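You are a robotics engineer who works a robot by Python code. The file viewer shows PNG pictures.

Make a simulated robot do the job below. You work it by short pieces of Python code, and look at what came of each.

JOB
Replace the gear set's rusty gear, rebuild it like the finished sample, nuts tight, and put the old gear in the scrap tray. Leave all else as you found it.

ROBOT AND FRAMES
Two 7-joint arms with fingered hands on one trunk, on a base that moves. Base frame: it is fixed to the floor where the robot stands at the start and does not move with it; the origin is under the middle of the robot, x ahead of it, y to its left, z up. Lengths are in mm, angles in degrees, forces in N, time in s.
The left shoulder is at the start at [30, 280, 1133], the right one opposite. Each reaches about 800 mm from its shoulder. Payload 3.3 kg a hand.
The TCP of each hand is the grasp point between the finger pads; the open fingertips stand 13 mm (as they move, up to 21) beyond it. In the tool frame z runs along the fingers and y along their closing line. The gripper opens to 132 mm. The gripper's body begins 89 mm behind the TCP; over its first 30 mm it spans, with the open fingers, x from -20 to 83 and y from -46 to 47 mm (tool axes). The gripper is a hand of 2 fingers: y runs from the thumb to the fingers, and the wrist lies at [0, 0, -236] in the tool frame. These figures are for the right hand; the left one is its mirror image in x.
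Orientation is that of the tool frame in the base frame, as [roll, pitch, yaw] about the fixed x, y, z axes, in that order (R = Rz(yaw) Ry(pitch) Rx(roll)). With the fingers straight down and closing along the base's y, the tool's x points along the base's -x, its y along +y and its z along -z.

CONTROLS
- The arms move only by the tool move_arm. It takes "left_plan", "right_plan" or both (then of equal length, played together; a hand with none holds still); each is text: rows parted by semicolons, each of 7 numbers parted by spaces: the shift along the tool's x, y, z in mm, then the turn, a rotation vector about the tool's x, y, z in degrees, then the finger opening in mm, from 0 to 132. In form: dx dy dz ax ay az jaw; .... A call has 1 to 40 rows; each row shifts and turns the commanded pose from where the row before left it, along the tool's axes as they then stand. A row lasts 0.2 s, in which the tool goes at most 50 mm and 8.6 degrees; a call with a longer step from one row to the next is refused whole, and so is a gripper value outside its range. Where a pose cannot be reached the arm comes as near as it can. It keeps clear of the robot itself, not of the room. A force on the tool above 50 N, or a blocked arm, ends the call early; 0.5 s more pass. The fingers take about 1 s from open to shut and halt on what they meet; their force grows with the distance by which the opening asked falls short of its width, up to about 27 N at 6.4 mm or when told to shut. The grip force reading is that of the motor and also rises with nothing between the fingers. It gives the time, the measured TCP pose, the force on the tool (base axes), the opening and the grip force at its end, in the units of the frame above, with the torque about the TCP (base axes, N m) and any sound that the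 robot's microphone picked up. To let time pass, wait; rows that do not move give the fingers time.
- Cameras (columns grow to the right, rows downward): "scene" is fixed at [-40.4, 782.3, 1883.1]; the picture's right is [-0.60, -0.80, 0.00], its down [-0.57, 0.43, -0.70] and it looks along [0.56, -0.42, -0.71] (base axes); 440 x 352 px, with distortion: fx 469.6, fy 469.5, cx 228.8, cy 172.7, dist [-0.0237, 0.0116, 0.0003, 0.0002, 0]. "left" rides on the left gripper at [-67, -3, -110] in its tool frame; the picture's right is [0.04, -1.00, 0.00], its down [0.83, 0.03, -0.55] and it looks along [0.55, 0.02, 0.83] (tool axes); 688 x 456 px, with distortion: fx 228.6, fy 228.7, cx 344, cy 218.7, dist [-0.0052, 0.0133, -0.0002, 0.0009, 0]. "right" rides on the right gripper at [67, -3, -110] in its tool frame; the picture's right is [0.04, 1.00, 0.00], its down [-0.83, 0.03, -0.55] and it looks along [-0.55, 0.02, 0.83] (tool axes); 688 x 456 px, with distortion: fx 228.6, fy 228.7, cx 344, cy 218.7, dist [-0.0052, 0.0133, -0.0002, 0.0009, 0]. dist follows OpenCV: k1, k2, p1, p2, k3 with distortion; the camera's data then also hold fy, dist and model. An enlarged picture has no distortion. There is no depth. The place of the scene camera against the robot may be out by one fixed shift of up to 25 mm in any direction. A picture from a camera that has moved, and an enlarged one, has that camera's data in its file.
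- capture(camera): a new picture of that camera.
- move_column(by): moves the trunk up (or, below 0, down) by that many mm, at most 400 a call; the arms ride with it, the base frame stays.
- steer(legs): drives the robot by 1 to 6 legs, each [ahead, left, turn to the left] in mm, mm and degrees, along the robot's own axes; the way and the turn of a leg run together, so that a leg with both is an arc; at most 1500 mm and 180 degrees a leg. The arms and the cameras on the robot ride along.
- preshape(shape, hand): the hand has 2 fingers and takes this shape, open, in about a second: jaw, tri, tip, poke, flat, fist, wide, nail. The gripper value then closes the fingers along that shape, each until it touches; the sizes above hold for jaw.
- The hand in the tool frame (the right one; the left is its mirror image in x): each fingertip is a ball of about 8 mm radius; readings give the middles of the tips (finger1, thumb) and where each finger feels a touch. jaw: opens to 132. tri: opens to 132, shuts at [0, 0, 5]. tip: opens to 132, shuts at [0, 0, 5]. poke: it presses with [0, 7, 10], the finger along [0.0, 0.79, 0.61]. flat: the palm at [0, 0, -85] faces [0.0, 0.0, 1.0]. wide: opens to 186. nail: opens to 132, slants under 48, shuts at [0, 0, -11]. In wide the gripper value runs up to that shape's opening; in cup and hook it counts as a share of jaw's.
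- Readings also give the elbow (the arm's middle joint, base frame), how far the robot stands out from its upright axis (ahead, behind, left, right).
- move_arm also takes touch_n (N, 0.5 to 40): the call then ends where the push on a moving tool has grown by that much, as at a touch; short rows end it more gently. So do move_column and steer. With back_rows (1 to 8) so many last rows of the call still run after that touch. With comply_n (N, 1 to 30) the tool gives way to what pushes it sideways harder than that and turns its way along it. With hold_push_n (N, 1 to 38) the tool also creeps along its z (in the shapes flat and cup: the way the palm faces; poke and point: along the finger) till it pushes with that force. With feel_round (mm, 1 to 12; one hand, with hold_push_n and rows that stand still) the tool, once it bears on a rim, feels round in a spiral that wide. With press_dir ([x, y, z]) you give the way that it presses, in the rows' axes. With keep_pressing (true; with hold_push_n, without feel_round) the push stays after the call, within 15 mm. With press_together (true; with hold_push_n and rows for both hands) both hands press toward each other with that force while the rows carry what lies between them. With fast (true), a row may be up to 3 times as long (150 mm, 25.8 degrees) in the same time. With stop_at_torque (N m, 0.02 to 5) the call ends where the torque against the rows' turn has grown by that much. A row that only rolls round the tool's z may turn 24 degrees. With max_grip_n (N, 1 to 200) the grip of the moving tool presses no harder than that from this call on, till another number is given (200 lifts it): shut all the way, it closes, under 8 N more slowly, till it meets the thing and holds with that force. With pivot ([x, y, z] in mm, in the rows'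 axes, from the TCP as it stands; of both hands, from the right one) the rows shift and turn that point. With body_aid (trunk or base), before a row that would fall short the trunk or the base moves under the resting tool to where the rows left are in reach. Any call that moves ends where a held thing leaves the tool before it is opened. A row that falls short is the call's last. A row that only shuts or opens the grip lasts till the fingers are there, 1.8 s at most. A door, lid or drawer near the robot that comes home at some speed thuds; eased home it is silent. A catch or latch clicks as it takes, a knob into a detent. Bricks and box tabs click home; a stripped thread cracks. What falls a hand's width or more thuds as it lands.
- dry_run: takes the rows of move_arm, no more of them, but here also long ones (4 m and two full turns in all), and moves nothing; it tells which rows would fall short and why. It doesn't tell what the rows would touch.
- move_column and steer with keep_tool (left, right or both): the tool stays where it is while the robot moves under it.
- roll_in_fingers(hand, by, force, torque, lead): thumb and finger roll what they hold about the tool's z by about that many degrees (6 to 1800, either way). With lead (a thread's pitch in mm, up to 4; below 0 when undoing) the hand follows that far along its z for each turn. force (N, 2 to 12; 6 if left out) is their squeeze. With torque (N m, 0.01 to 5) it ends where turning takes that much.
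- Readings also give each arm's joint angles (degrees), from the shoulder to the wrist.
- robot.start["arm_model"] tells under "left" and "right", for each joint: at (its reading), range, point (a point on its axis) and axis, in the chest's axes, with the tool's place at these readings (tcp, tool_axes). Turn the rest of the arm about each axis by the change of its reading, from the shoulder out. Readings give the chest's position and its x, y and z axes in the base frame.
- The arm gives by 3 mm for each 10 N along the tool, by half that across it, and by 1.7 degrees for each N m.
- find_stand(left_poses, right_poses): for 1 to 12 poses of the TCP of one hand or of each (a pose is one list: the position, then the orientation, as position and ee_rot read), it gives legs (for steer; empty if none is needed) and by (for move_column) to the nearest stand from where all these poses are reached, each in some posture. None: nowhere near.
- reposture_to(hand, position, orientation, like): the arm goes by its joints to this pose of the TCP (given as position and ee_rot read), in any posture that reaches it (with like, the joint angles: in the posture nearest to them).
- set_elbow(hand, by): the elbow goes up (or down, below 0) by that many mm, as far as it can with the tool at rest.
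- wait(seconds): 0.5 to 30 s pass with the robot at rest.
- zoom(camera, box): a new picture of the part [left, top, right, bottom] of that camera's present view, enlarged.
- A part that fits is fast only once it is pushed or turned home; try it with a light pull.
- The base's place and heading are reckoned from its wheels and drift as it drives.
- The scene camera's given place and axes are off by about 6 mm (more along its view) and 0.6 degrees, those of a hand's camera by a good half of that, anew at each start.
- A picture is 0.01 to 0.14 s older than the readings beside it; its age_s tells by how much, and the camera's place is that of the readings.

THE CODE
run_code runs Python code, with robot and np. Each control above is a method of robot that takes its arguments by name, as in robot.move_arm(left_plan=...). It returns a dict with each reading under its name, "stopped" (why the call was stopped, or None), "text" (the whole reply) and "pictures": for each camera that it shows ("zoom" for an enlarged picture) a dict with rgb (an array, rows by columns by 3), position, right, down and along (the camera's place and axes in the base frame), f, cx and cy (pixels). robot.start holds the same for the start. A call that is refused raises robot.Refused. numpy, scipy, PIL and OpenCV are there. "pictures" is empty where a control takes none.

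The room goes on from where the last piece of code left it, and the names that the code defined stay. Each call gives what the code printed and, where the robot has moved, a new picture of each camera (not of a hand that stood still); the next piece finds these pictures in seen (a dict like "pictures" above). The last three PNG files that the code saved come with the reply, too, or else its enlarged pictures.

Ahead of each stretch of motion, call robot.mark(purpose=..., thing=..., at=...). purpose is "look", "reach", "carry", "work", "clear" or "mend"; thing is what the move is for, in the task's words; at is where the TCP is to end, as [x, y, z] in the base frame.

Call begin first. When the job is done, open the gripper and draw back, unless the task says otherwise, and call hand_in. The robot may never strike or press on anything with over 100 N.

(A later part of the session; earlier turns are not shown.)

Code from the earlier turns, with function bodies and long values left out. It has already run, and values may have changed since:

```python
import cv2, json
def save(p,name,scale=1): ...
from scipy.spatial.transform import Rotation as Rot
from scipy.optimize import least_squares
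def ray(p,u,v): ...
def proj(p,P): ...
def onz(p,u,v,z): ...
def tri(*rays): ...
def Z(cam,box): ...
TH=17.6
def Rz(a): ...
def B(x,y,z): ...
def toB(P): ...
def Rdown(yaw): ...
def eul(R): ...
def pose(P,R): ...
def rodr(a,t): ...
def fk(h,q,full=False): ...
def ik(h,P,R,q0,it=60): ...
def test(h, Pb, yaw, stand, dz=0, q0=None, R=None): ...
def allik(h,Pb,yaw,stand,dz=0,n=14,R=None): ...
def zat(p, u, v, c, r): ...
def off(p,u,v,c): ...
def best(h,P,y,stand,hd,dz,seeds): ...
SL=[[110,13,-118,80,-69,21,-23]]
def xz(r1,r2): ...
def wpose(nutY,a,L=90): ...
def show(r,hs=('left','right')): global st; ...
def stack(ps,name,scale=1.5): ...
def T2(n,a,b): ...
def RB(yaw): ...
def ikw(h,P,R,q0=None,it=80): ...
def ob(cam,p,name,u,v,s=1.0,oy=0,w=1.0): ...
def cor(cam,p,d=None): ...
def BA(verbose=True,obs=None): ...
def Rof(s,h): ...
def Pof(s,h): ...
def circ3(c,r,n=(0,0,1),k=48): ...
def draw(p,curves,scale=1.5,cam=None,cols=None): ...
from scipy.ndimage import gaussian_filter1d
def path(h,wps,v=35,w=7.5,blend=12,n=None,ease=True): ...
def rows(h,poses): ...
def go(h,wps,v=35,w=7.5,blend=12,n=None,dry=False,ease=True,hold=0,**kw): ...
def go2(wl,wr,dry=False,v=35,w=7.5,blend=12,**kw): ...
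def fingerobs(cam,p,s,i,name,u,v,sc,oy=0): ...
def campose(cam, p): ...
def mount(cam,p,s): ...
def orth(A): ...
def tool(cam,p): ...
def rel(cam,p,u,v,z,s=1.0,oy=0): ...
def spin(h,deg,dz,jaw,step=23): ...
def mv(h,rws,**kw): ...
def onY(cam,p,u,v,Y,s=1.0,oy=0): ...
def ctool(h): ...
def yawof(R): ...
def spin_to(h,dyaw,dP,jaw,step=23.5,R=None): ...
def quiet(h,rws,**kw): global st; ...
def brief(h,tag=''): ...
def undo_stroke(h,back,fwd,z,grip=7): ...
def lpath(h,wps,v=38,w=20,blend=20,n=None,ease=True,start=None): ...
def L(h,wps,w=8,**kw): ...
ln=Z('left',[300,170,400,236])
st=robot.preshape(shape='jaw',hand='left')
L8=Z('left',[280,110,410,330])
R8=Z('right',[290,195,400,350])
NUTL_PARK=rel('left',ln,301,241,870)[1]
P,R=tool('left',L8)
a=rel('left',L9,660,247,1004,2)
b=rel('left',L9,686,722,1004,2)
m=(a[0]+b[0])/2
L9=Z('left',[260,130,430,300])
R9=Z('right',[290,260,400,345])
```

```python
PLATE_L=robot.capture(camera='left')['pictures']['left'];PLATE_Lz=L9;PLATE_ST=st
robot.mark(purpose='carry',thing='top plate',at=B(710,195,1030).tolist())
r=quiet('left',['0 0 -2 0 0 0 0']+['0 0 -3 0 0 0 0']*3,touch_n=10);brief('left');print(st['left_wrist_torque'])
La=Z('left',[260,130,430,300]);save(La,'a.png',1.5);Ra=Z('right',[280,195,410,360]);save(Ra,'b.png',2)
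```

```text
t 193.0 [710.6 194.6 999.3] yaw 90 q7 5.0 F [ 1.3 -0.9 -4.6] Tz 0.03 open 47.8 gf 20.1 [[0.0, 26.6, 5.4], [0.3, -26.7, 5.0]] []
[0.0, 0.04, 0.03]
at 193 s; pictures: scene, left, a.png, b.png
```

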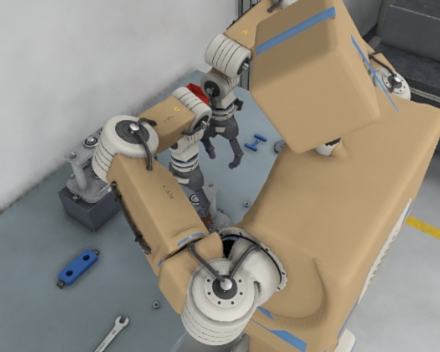

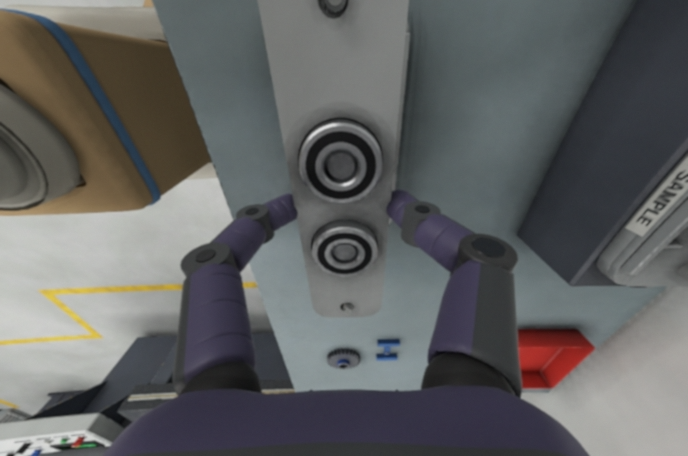

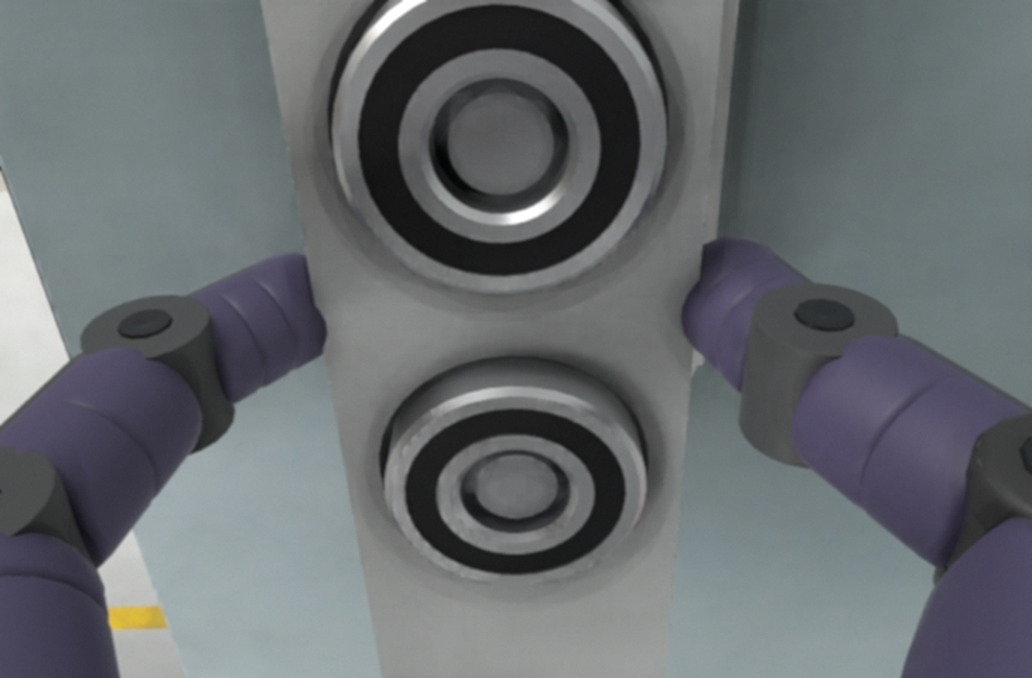

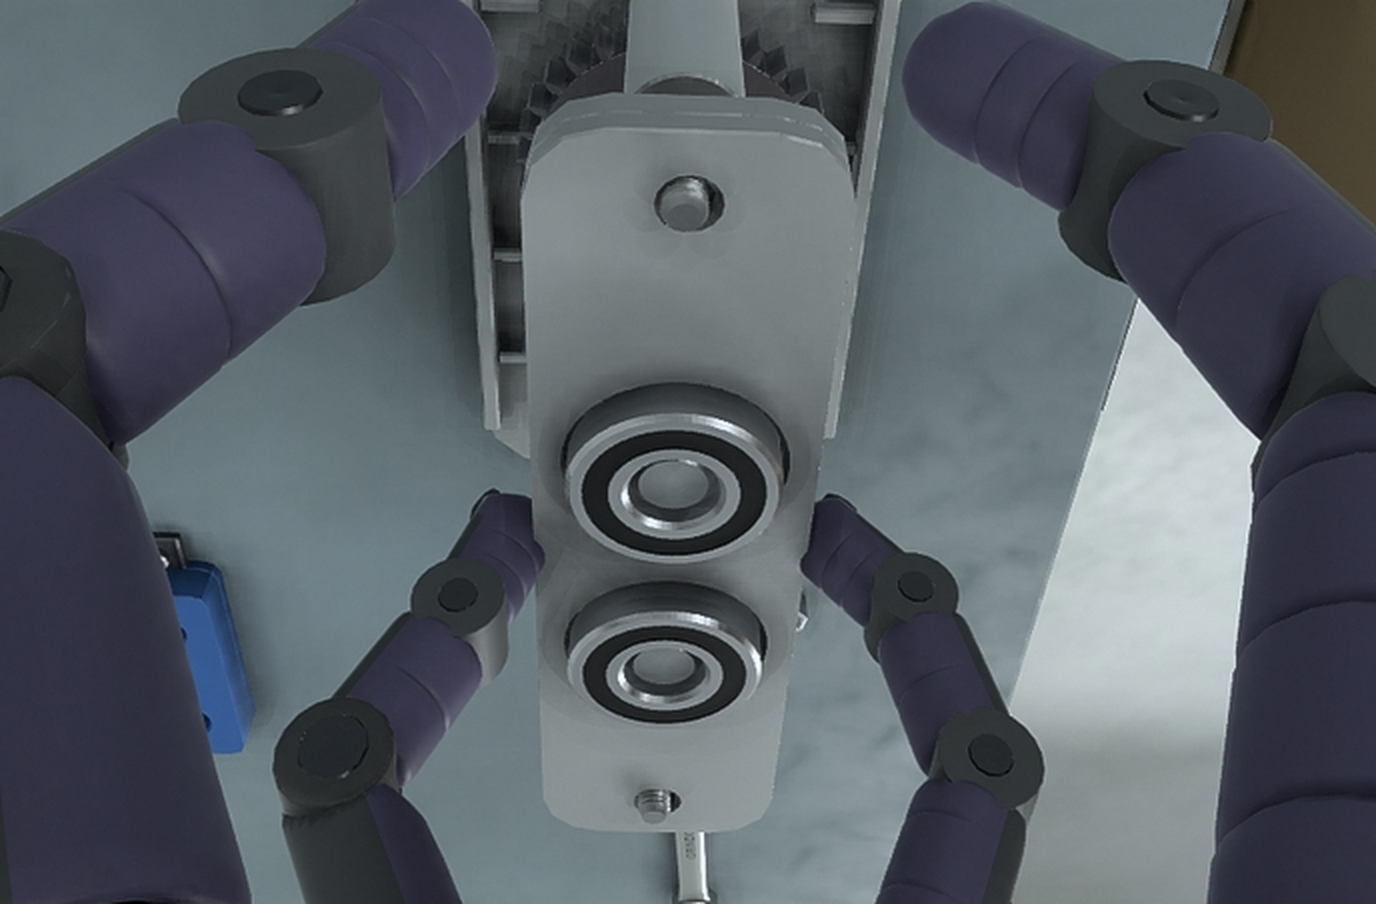

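```python
r=quiet('left',['0 0 -4 0 0 0 0']*5,touch_n=8);brief('left');print(st['left_wrist_torque'])
PLATE_UP_L=Z('left',[260,130,430,300]);PLATE_UP_Lfull=robot.capture(camera='left')['pictures']['left'];PLATE_UP_R=Z('right',[280,195,410,360]);PLATE_UP_ST=st
save(PLATE_UP_L,'a.png',1.5);save(PLATE_UP_R,'b.png',2)
print(best('left',(800,420,1050),90,(369,214),0,175,SL))
```

```text
t 194.3 [ 709.7  194.4 1018.2] yaw 90 q7 5.0 F [-0.3 -1.  -4.8] Tz 0.0 open 47.3 gf 19.7 [[0.6, 26.3, 5.0], [0.5, -26.9, 3.9]] []
[-0.02, 0.02, 0.0]
(np.float64(14.936406306810483), array([ 116.1,   19.3, -118.9,   90.5,  -69.1,   21.9,  -20.4]))
at 194 s; pictures: scene, left, a.png, b.png
```

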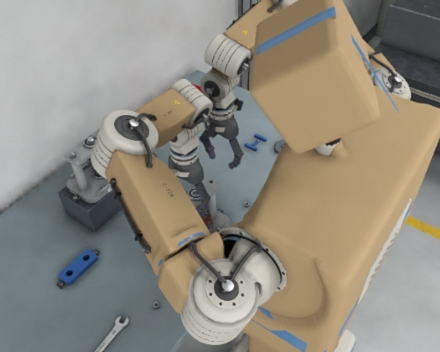

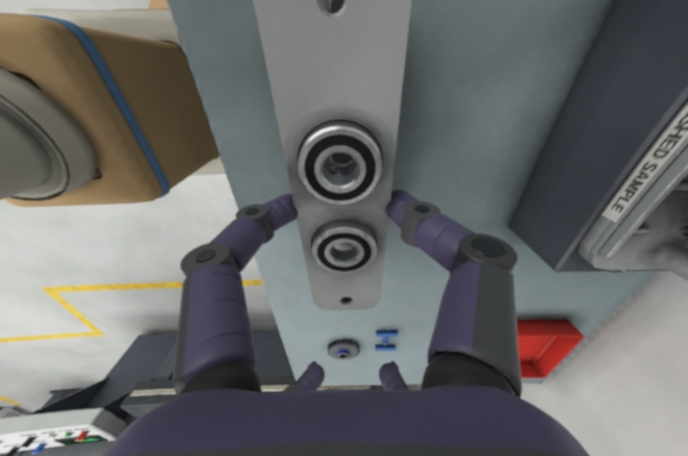

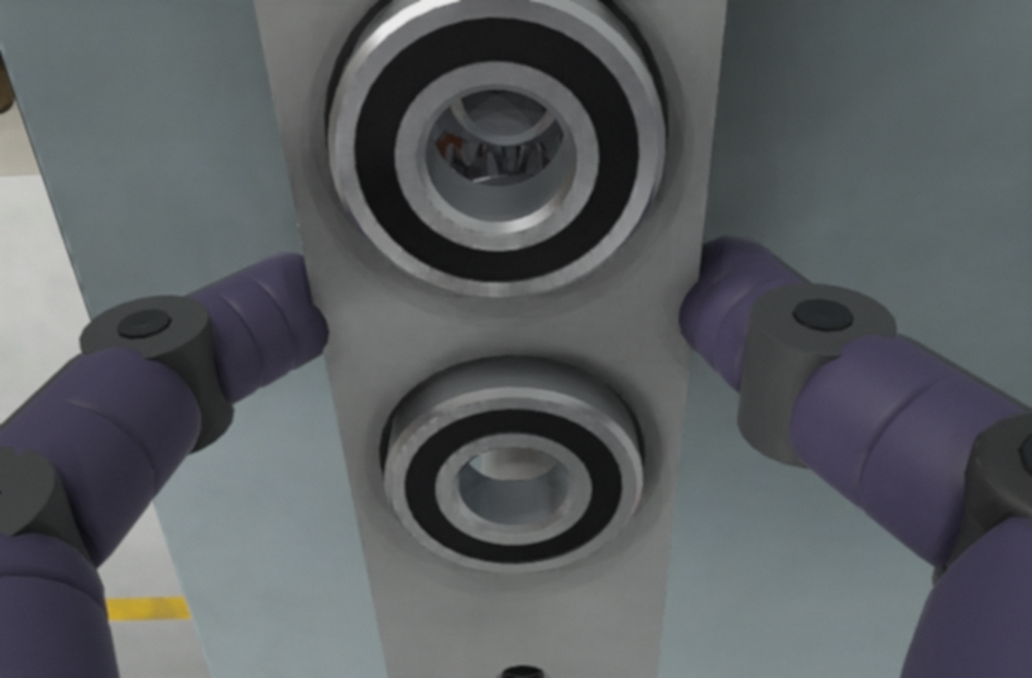

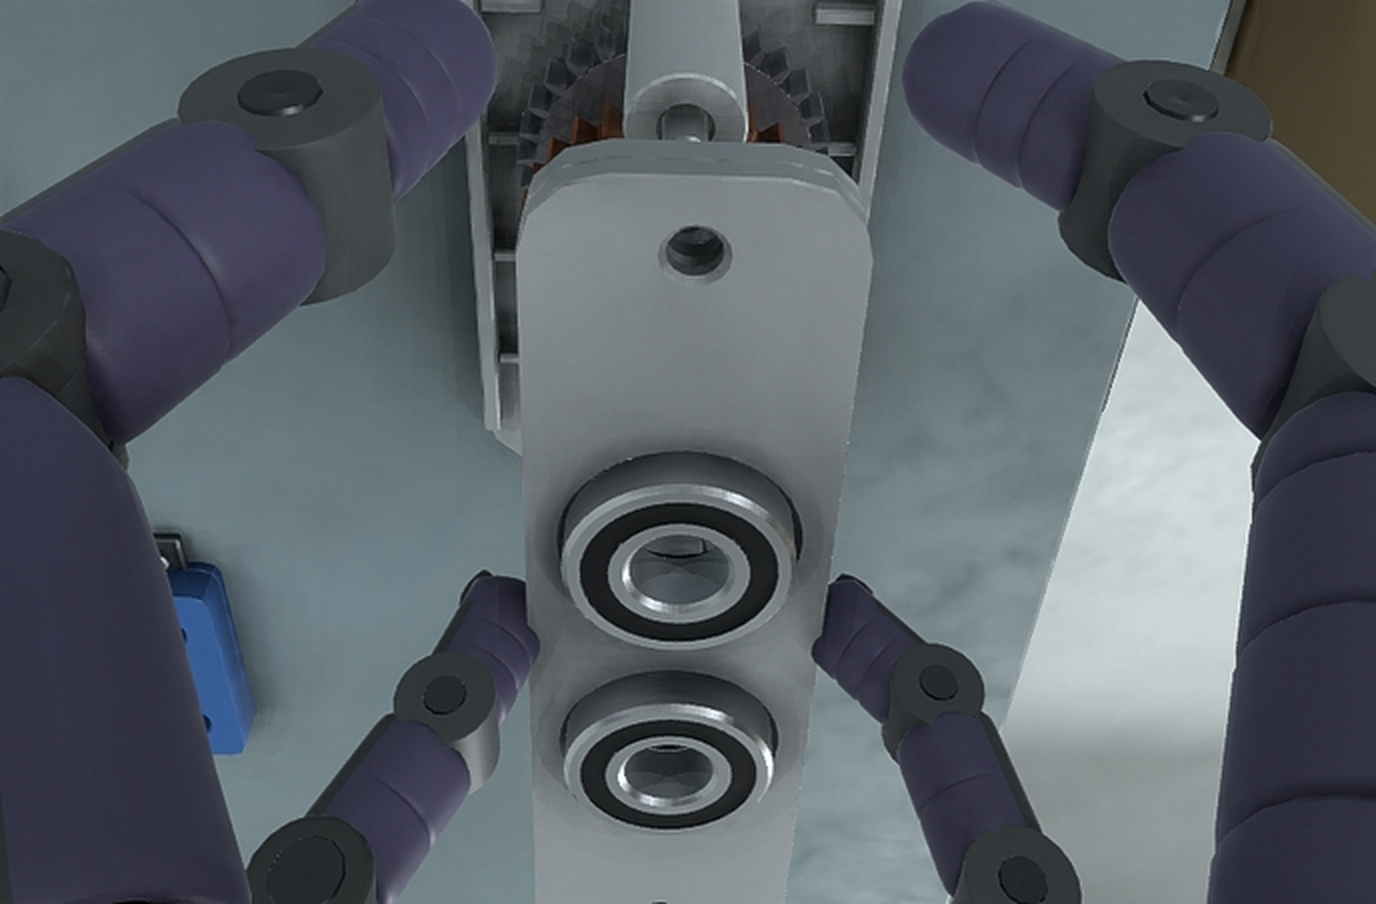

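```python
pa=Z('left',[305,275,395,335]);pa2=Z('left',[285,0,375,60])
r=robot.wait(seconds=1.0);st=r
pb=Z('left',[305,275,395,335]);pb2=Z('left',[285,0,375,60])
ref=cv2.resize(PLATE_L['rgb'][275:335,305:395],(688,452),interpolation=cv2.INTER_CUBIC);ref2=cv2.resize(PLATE_L['rgb'][0:60,285:375],(688,452),interpolation=cv2.INTER_CUBIC)
save(np.vstack([np.hstack([ref,ref2]),np.hstack([pa['rgb'],pa2['rgb']]),np.hstack([pb['rgb'],pb2['rgb']])]),'a.png',0.9)
print(st['clock'])
```

```text
195.3
at 195 s; pictures: scene, a.png
```

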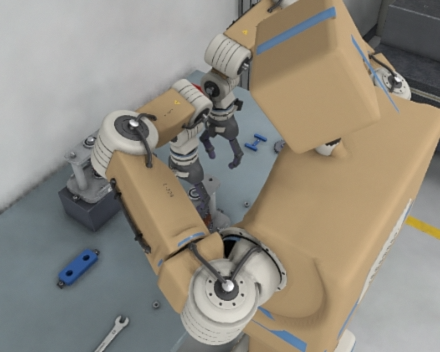

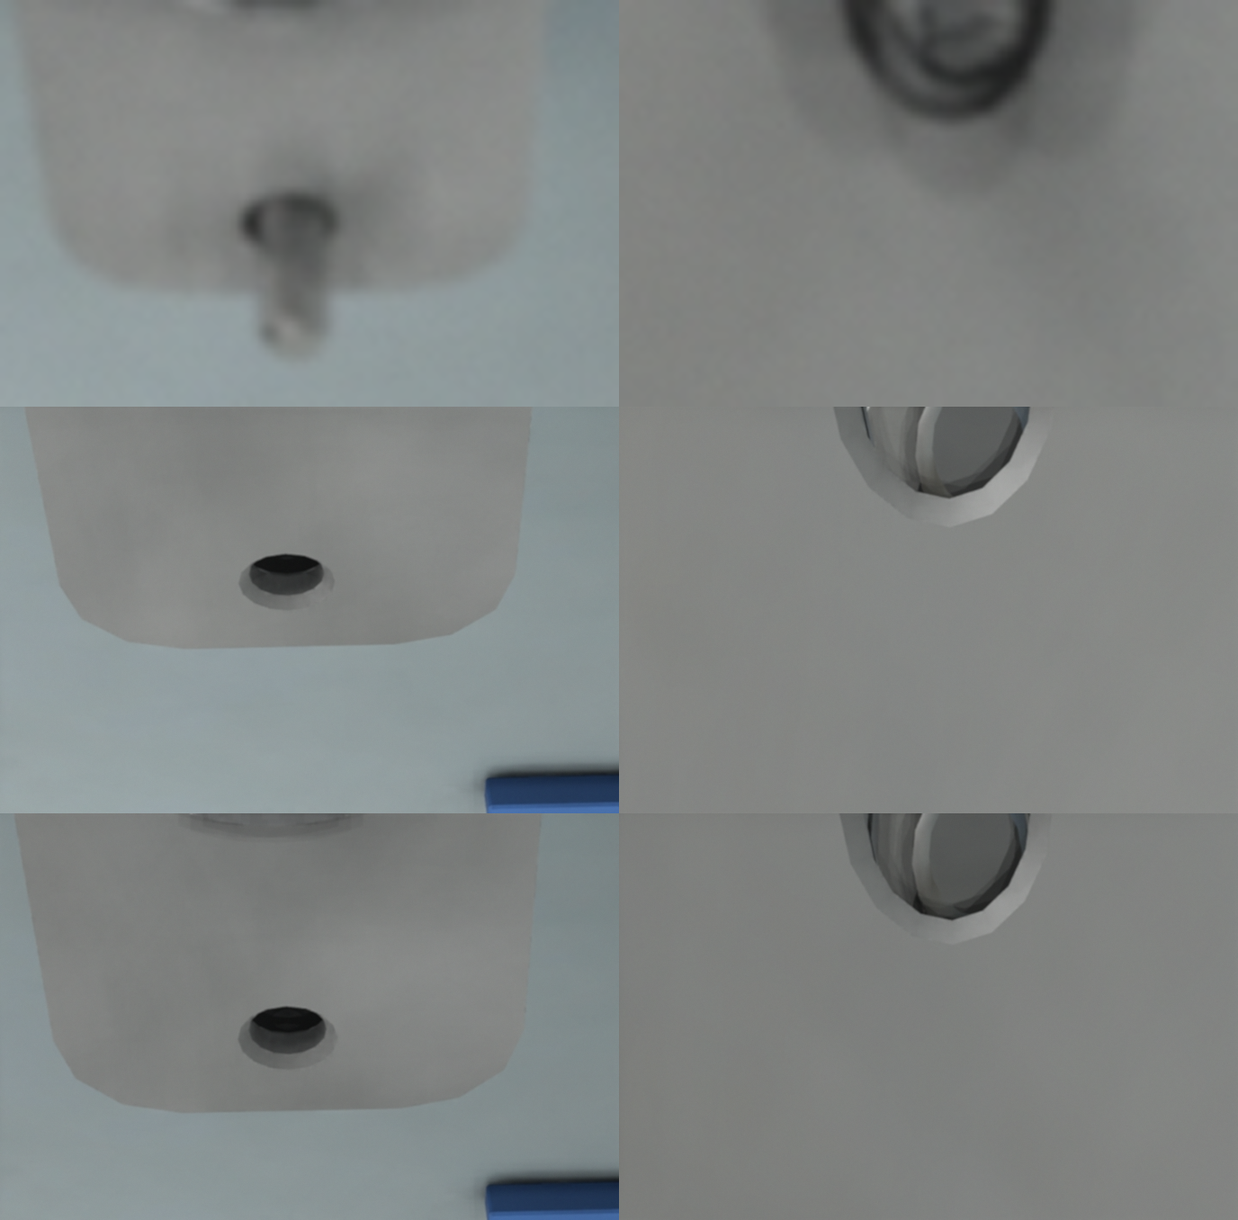

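```python
def plate_end():
    p=Z('left',[305,275,395,335]);g=p['rgb'].astype(float)
    col=(g[:,300:340,2]-g[:,300:340,0]).mean(1)
    col=gaussian_filter1d(col,2);i=np.argmax(np.diff(col[100:]))+100
    return i,p
out=[]
for k in range(6):
    i,p=plate_end();out.append((st['clock'],int(i)));st=robot.wait(seconds=0.5)
print(out)
```

```text
[(195.3, 330), (195.8, 344), (196.3, 329), (196.8, 309), (197.3, 310), (197.9, 321)]
at 198 s; pictures: scene, 293_zoom.png, 295_zoom.png, 297_zoom.png
```

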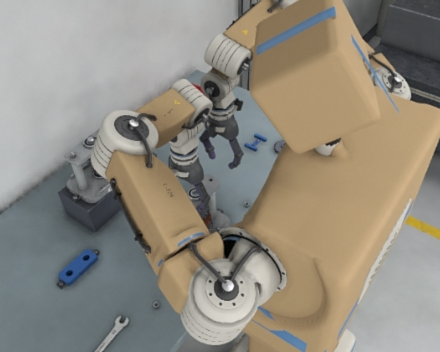

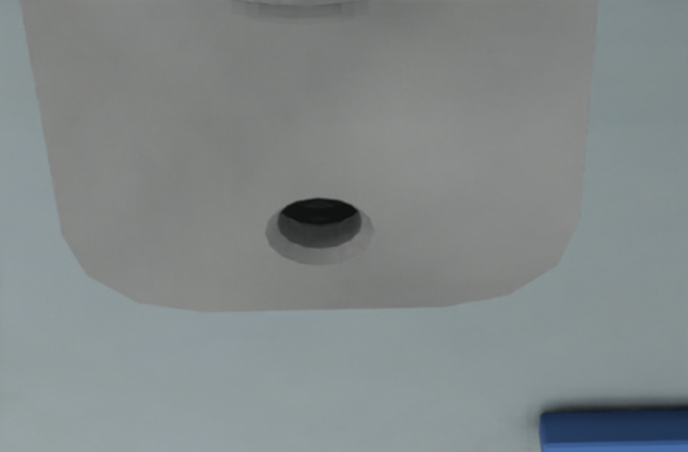

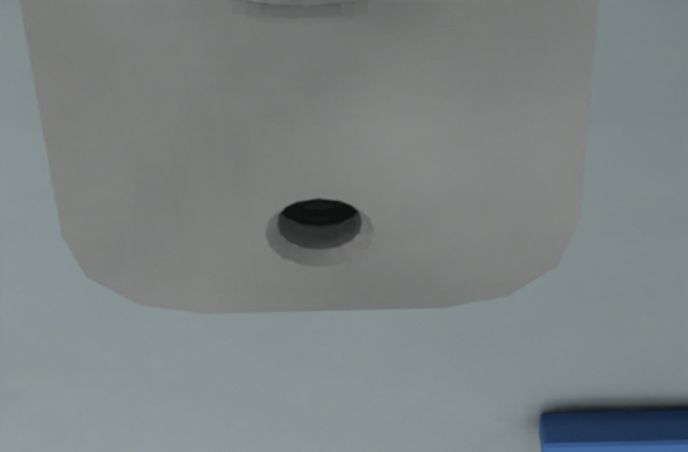

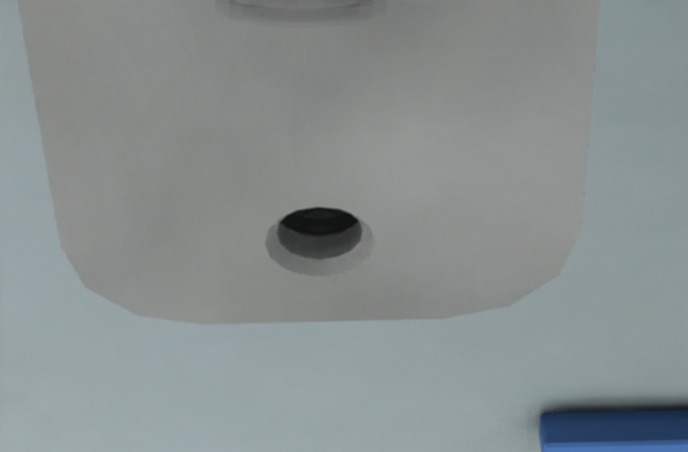

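```python
robot.mark(purpose='carry',thing='top plate',at=B(795,420,1050).tolist())
r=L('left',[(712,205,1036,90,0),(795,420,1050,90,0)],v=[14,20],blend=20)
robot.mark(purpose='reach',thing='left top gear',at=B(710,222,967).tolist())
r=L('right',[(710,222,1035,90,80)],v=30)
R10=Z('right',[270,60,420,260]);save(R10,'a.png',2);L10=Z('left',[250,270,340,380]);save(L10,'b.png',2);print(plate_end()[0],st['right_fingertips'],st['right_joint angles'])
```

```text
t 201.8 [ 797.4  424.2 1048.7] yaw 90 q7 -20.4 F [-0.1  0.1 -3.3] Tz 0.01 open 47.1 gf 19.8 [[-0.3, 26.8, 4.7], [-0.2, -27.4, 3.6]] []
 t 204.7 [ 710.2  220.9 1037.3] yaw 90 q7 7.5 F [0.5 0.6 0.1] Tz -0.02 open 79.4 gf 0.1 None []
320 [[-0.1, 48.6, 6.0], [-0.5, -48.4, 4.7]] [110.5, -12.2, -106.4, 84.7, -71.2, 21.3, 7.5]
at 205 s; pictures: scene, right, left, a.png, b.png
```

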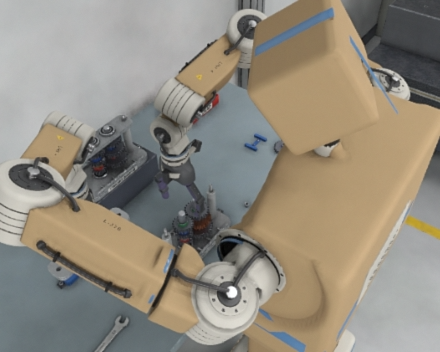

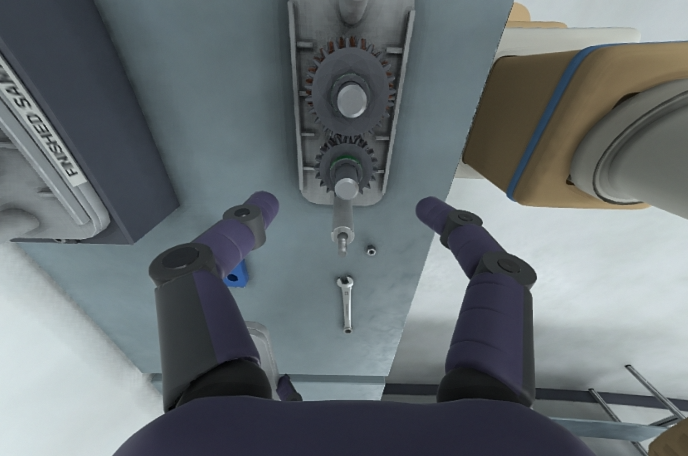

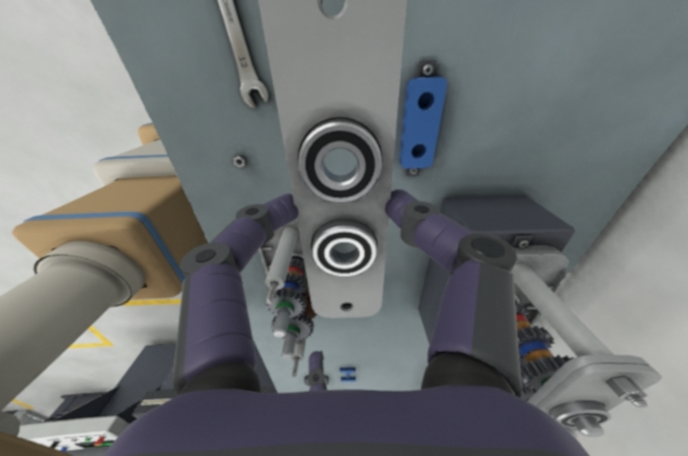

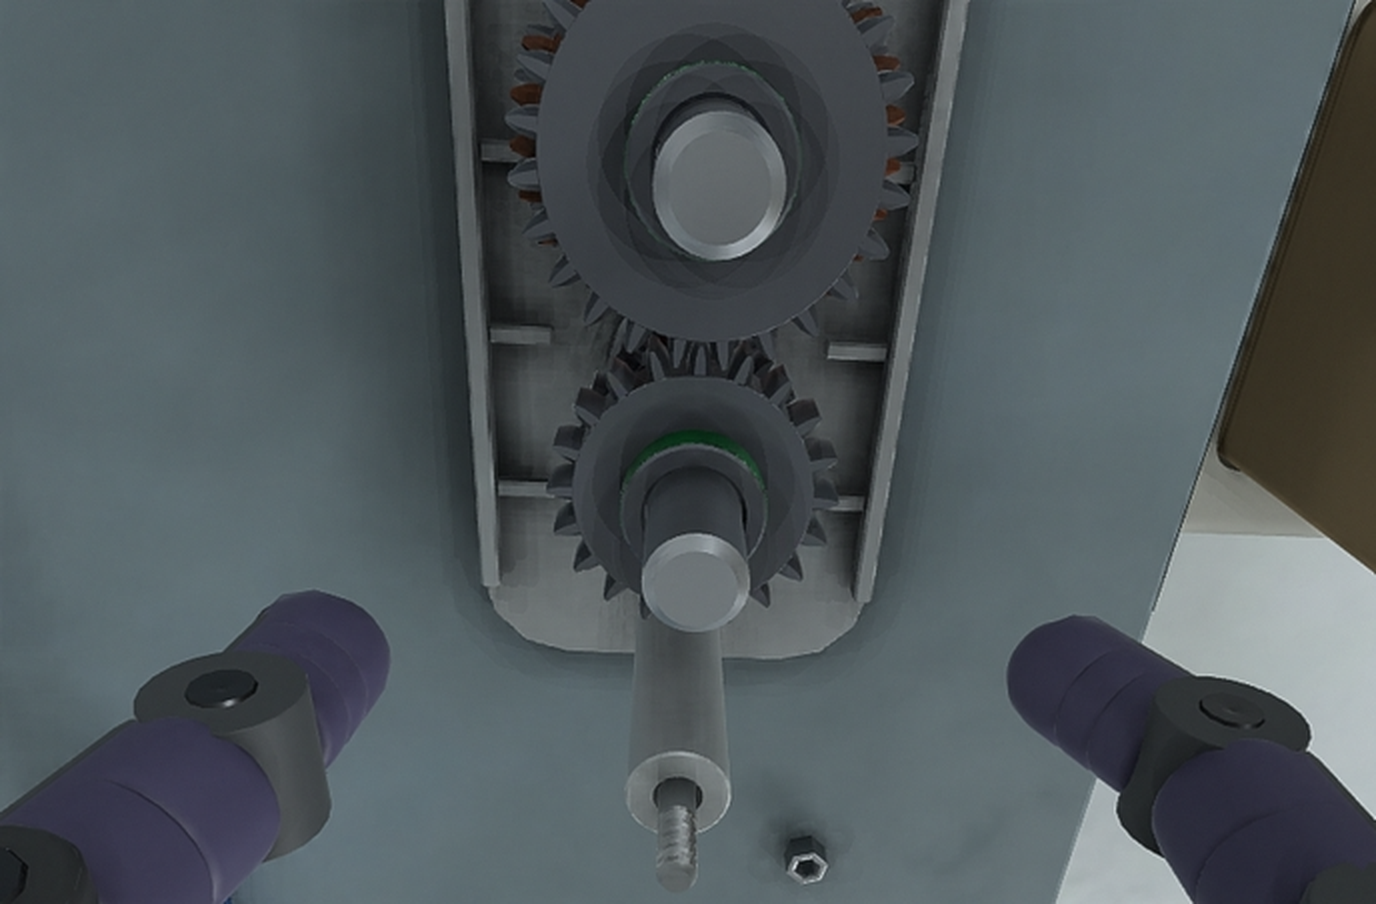

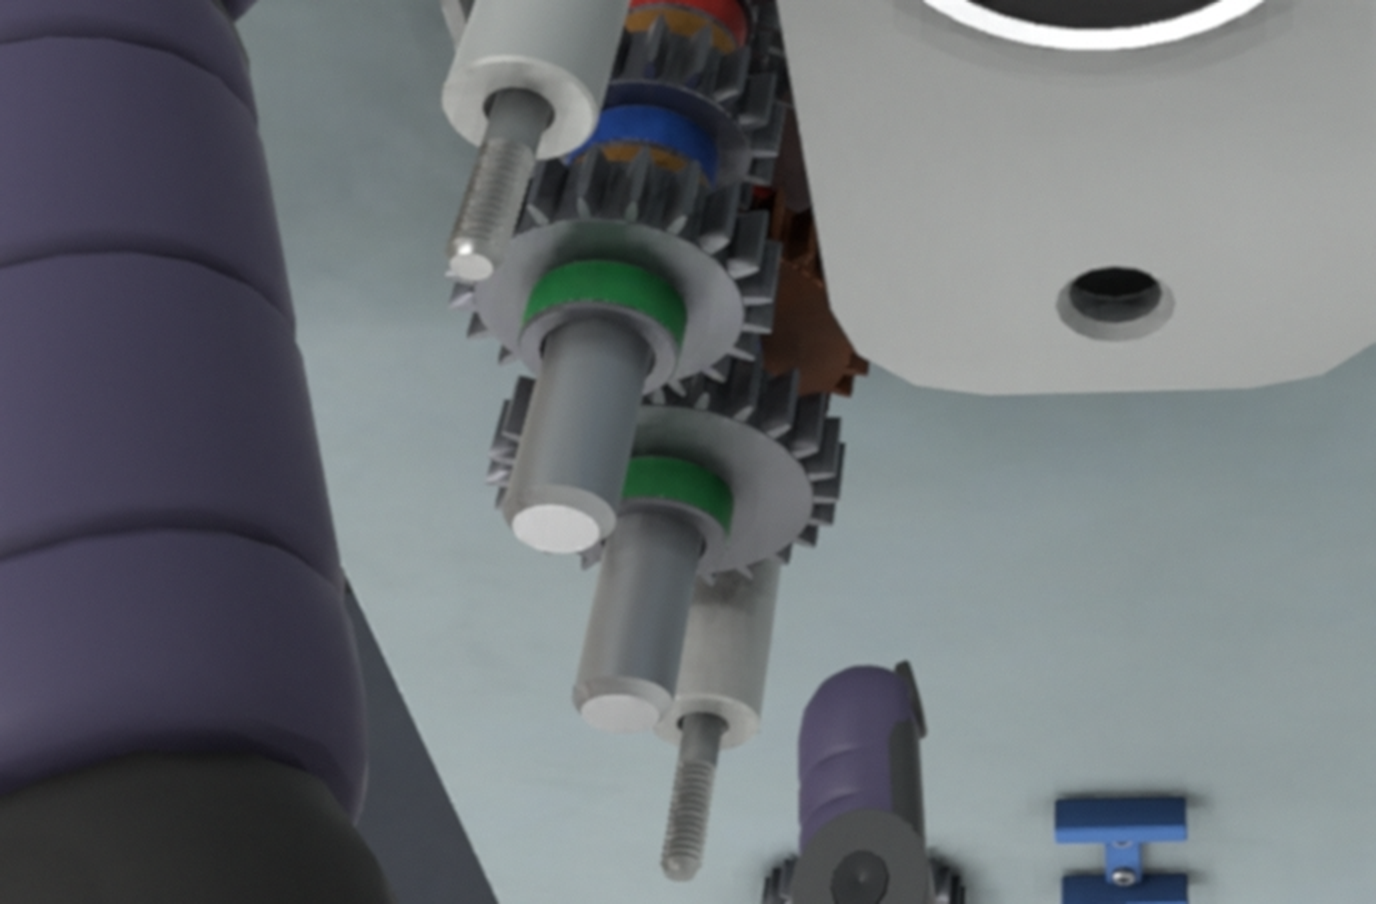

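```python
def ortho(cam,p,c,z,half=45,ppm=10,rings=(),cross=True):
    """top view in bench axes: up = +X', left = +Y'"""
    n=int(2*half*ppm);g=(np.arange(n)+.5)/ppm-half
    Y,X=np.meshgrid(c[1]-g,c[0]-g)
    W=np.stack([X.ravel(),Y.ravel(),np.full(n*n,float(z))],1)@Rz(TH).T
    cp=cor(cam,p);D=W-cp['position'];zc=D@cp['along']
    if cp.get('dist') is None: uv=np.stack([cp['f']*(D@cp['right'])/zc+cp['cx'],cp['f']*(D@cp['down'])/zc+cp['cy']],1)
    else: uv=proj(cp,W)
    im=cv2.remap(p['rgb'],uv[:,0].reshape(n,n).astype(np.float32),uv[:,1].reshape(n,n).astype(np.float32),cv2.INTER_CUBIC)
    im=np.ascontiguousarray(np.clip(im.astype(float)*1.4,0,255).astype(np.uint8))
    m=int(round((n/2-.5)*16))
    for r in rings: cv2.circle(im,(m,m),int(r*ppm*16),(255,0,0),1,cv2.LINE_AA,4)
    if cross:
        cv2.line(im,(n//2,0),(n//2,n),(255,255,0),1);cv2.line(im,(0,n//2),(n,n//2),(255,255,0),1)
    return im
R10b=Z('right',[300,125,395,215]);R10c=Z('right',[290,25,410,150])
print(tri(ray(cor('right',R10),697/2,585/2),ray(cor('left',L10),556/2,528/2)),tri(ray(cor('right',R10),720/2,187/2),ray(cor('left',L10),620/2,712/2)))
a=rel('right',R10,697,585,1004,2);b=rel('right',R10,720,187,1004,2);print(a,b)
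save(np.hstack([ortho('right',R10b,a[1],968,40,9,(22,27.5)),ortho('right',R10c,b[1],968,40,9,(27,32.5))]),'a.png')
```

```text
(array([ 608.7,  427.1, 1004.1]), [0.6, 0.6]) (array([ 625.1,  375. , 1004.2]), [0.7, 0.7])
(array([-2.1,  0.1, 33.3]), array([ 710. ,  222.8, 1004. ])) (array([52.5,  0.5, 33.6]), array([ 710. ,  168.2, 1004. ]))
at 205 s; pictures: a.png
```

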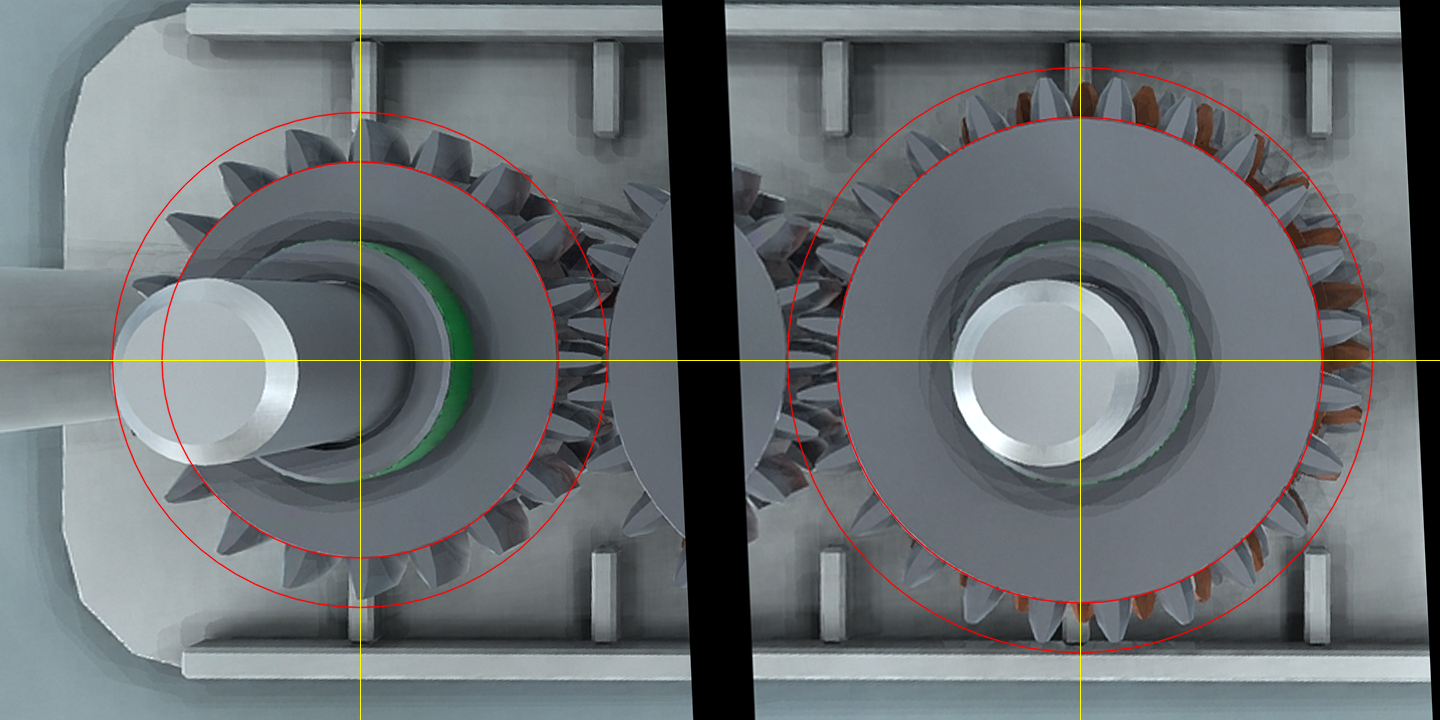

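```python
r=L('right',[(710,222.8,1000,84,70),(710,222.8,967.5,81,66)],v=14,blend=0,post=['0 0 0 0 0 0 66'])
p=Z('right',[270,150,420,270]);save(p,'a.png',1.5);print(st['right_fingertips'])
P,R=tool('right',p);c=toB(P)
save(ortho('right',p,c,968,40,10,(22,27.5)),'b.png')
```

```text
t 206.6 [710.8 221.9 965. ] yaw 81 q7 14.9 F [-0.5 -0.2  0.6] Tz -0.01 open 65.8 gf 0.0 None []
[[0.8, 40.7, 4.8], [-0.1, -41.8, 3.7]]
at 207 s; pictures: scene, right, a.png, b.png
```

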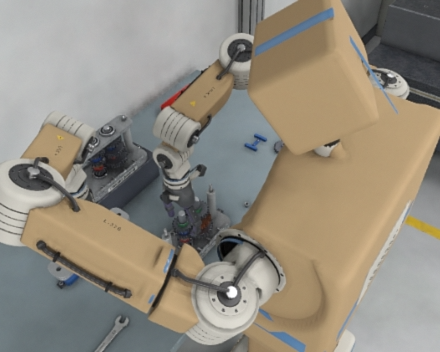

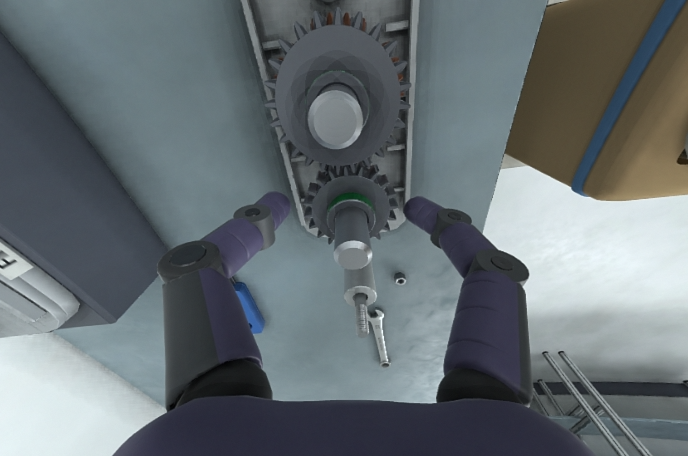

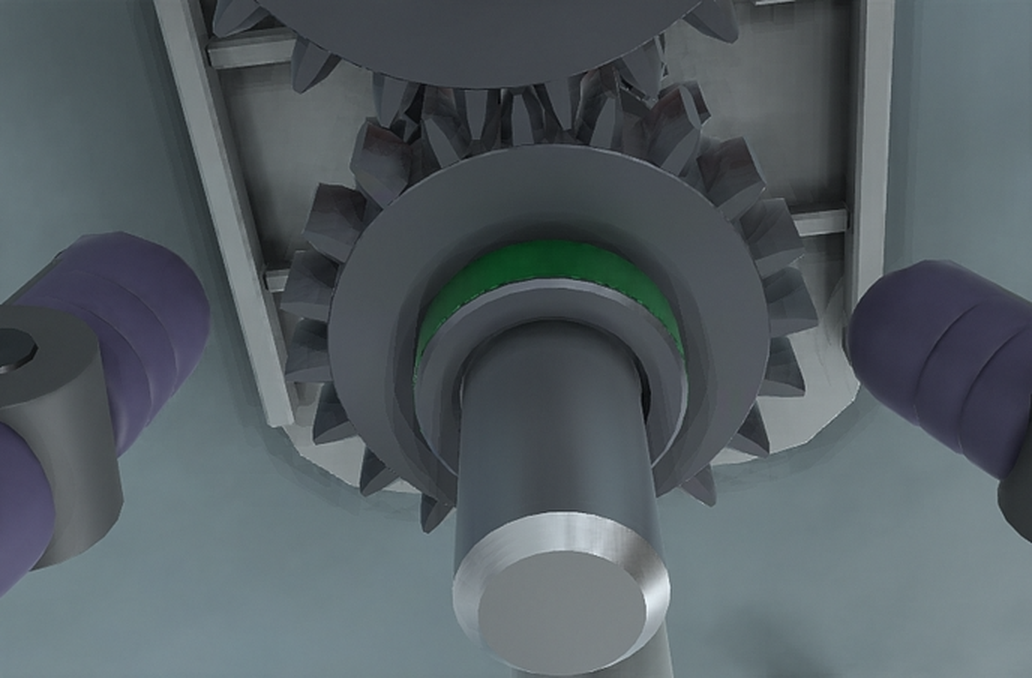

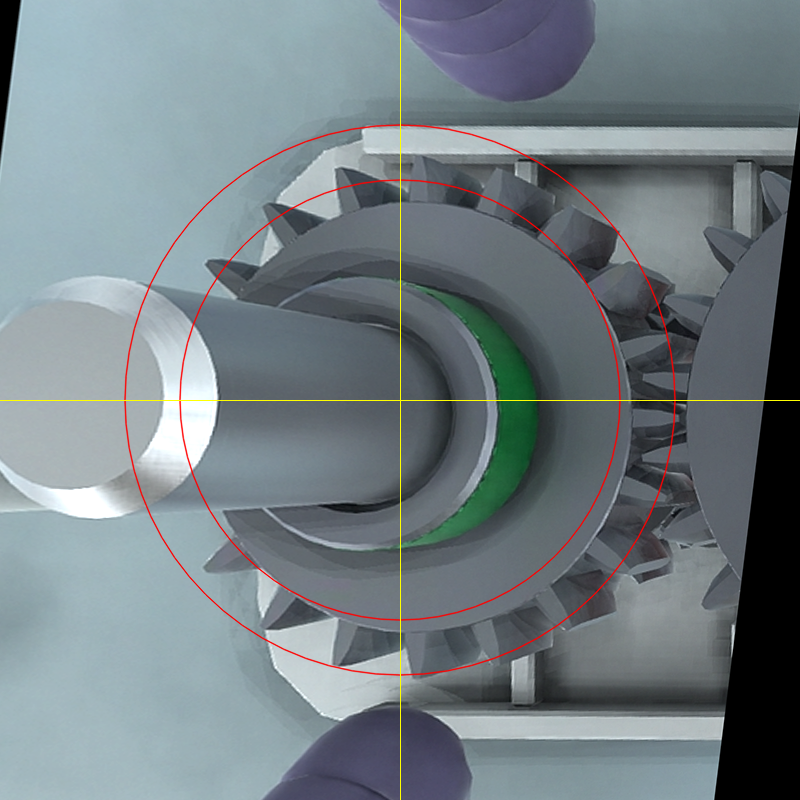

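```python
from scipy.ndimage import map_coordinates, gaussian_filter
def tcam(cam,p):
    """the picture's camera, expressed in the tool frame"""
    c=cor(cam,p);P,R=tool(cam,p);q=dict(p)
    q.update(position=R.T@(c['position']-P),right=R.T@c['right'],down=R.T@c['down'],along=R.T@c['along']);return q
def cpts(c,r,t,tilt=(0,0)):
    Rr=Rot.from_rotvec(np.radians([tilt[0],tilt[1],0])).as_matrix()
    return np.array(c)+(r*np.c_[np.cos(t),np.sin(t),0*t])@Rr.T
def fitpts(cam,p,uv,r,c0,s=1.0,oy=0,fixz=False):
    """circle of radius r, level in the tool frame, through hand-picked pixels"""
    q=tcam(cam,p);rs=[ray(q,(u+.5)/s-.5,(v-oy+.5)/s-.5) for u,v in uv]
    def res(x):
        z=c0[2] if fixz else x[2]
        return [np.linalg.norm((o+d*(z-o[2])/d[2]-x)[:2])-r for o,d in rs]+[1e-3*(x[2]-c0[2])]
    so=least_squares(res,np.array(c0,float));return so.x,np.round(so.fun[:-1],2)
def fitcirc(cam,p,c0,r,arcs=((0,360),),wins=(2.5,1.0,0.6),fixz=False,sign=0,chan=None):
    q=tcam(cam,p);g=p['rgb'].astype(float);g=gaussian_filter(g.mean(2) if chan is None else g@np.array(chan),1.0)
    t=np.radians(np.concatenate([np.arange(a,b,3.) for a,b in arcs]));c=np.array(c0,float)
    for w in wins:
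        ds=np.linspace(-w,w,41)
        prof=np.array([map_coordinates(g,proj(q,cpts(c,r+d,t))[:,::-1].T,order=1,mode='nearest') for d in ds])
        gr=np.gradient(prof,axis=0);gr=np.abs(gr) if sign==0 else sign*gr
        i=gr.argmax(0);E=np.array(c)+((r+ds[i])[:,None]*np.c_[np.cos(t),np.sin(t),0*t])
        o=q['position'];D=E-o
        def res(x):
            z=c0[2] if fixz else x[2]
            X=o+D*((z-o[2])/D[:,2])[:,None];return np.r_[np.linalg.norm(X[:,:2]-x[:2],axis=1)-r,1e-3*(x[2]-c0[2])]
        so=least_squares(res,c,loss='cauchy',f_scale=0.15);c=so.x
    return c,round(float(np.median(np.abs(so.fun))),2)
def tdraw(cam,p,circs,scale=1.5):
    t=np.linspace(0,2*np.pi,90)
    return draw(tcam(cam,p),[cpts(c,r,t) for c,r in circs],scale)
c0,e=fitpts('right',p,[(329,330),(550,145),(770,330),(385,207),(700,190),(370,450),(735,440)],21.875,[0,0,0],1.5);print(c0,e)
c1,e=fitcirc('right',p,c0,21.875,arcs=((-130,130),),wins=(1,0.5));print(c1,e)
c2,e=fitpts('right',p,[(478,612),(646,612),(562,550),(562,674),(500,570),(625,570)],6.0,[0,0,-38],1.5);print(c2,e)
save(tdraw('right',p,[(c1,21.875),(c1+[0,0,-8],12.5),(c1+[0,0,-8],8.5)]),'a.png')
```

```text
[ 1.2  1.7 -2.1] [-0.2 -0.1 -0.3  0.2  0.1  0.   0.2]
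[ 0.9  1.6 -1.3] 0.07
[  4.2   1.1 -42.3] [-0.   0.  -0.   0.   0.1 -0. ]
at 207 s; pictures: a.png
```

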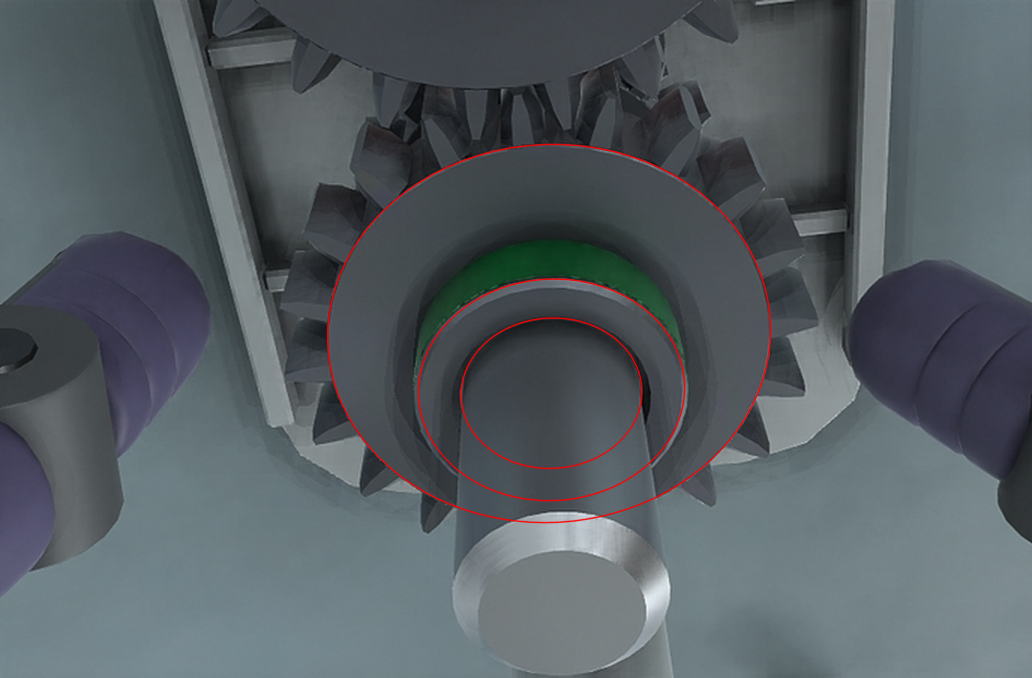

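```python
r=quiet('right',['1.2 1.9 0 0 0 0 60','0 0 0 0 0 0 0'],max_grip_n=15);brief('right');print(st['right_fingertips'])
gL_seat=Z('right',[270,150,420,270]);gL_seat_full=robot.capture(camera='right')['pictures']['right']
c1,e=fitcirc('right',gL_seat,[0,0,-1.3],21.875,arcs=((-130,130),),wins=(1.5,0.5));print(c1,e)
robot.mark(purpose='carry',thing='left top gear',at=B(800,-10,874).tolist())
r=quiet('right',['0 0 -3 0 0 0 0']+['0 0 -5 0 0 0 0']*3,touch_n=8);brief('right')
p=Z('right',[270,150,420,270]);c2,e=fitcirc('right',p,c1,21.875,arcs=((-130,130),),wins=(1.5,0.5));print(c2,e)
save(np.vstack([tdraw('right',gL_seat,[(c1,21.875)],1.3),tdraw('right',p,[(c2,21.875)],1.3)]),'a.png')
save(Z('left',[250,270,340,380]),'b.png',1.5)
```

```text
t 208.1 [708.9 221.8 965.9] yaw 81 q7 15.6 F [-0.1  0.6 -0.8] Tz -0.02 open 46.2 gf 14.7 [[1.2, 26.0, 4.9], [1.1, -26.8, 4.7]] []
[[-0.8, 29.9, 4.9], [-0.5, -32.0, 4.7]]
[ 1.3 -0.7 -1.6] 0.07
 t 209.4 [707.3 220.4 983.7] yaw 81 q7 17.3 F [ 0.5 -0.3 -1.9] Tz -0.02 open 46.2 gf 15.2 [[1.1, 25.7, 4.8], [0.8, -27.6, 4.1]] []
[ 1.4 -0.6 -1.4] 0.08
at 209 s; pictures: scene, right, a.png, b.png
```

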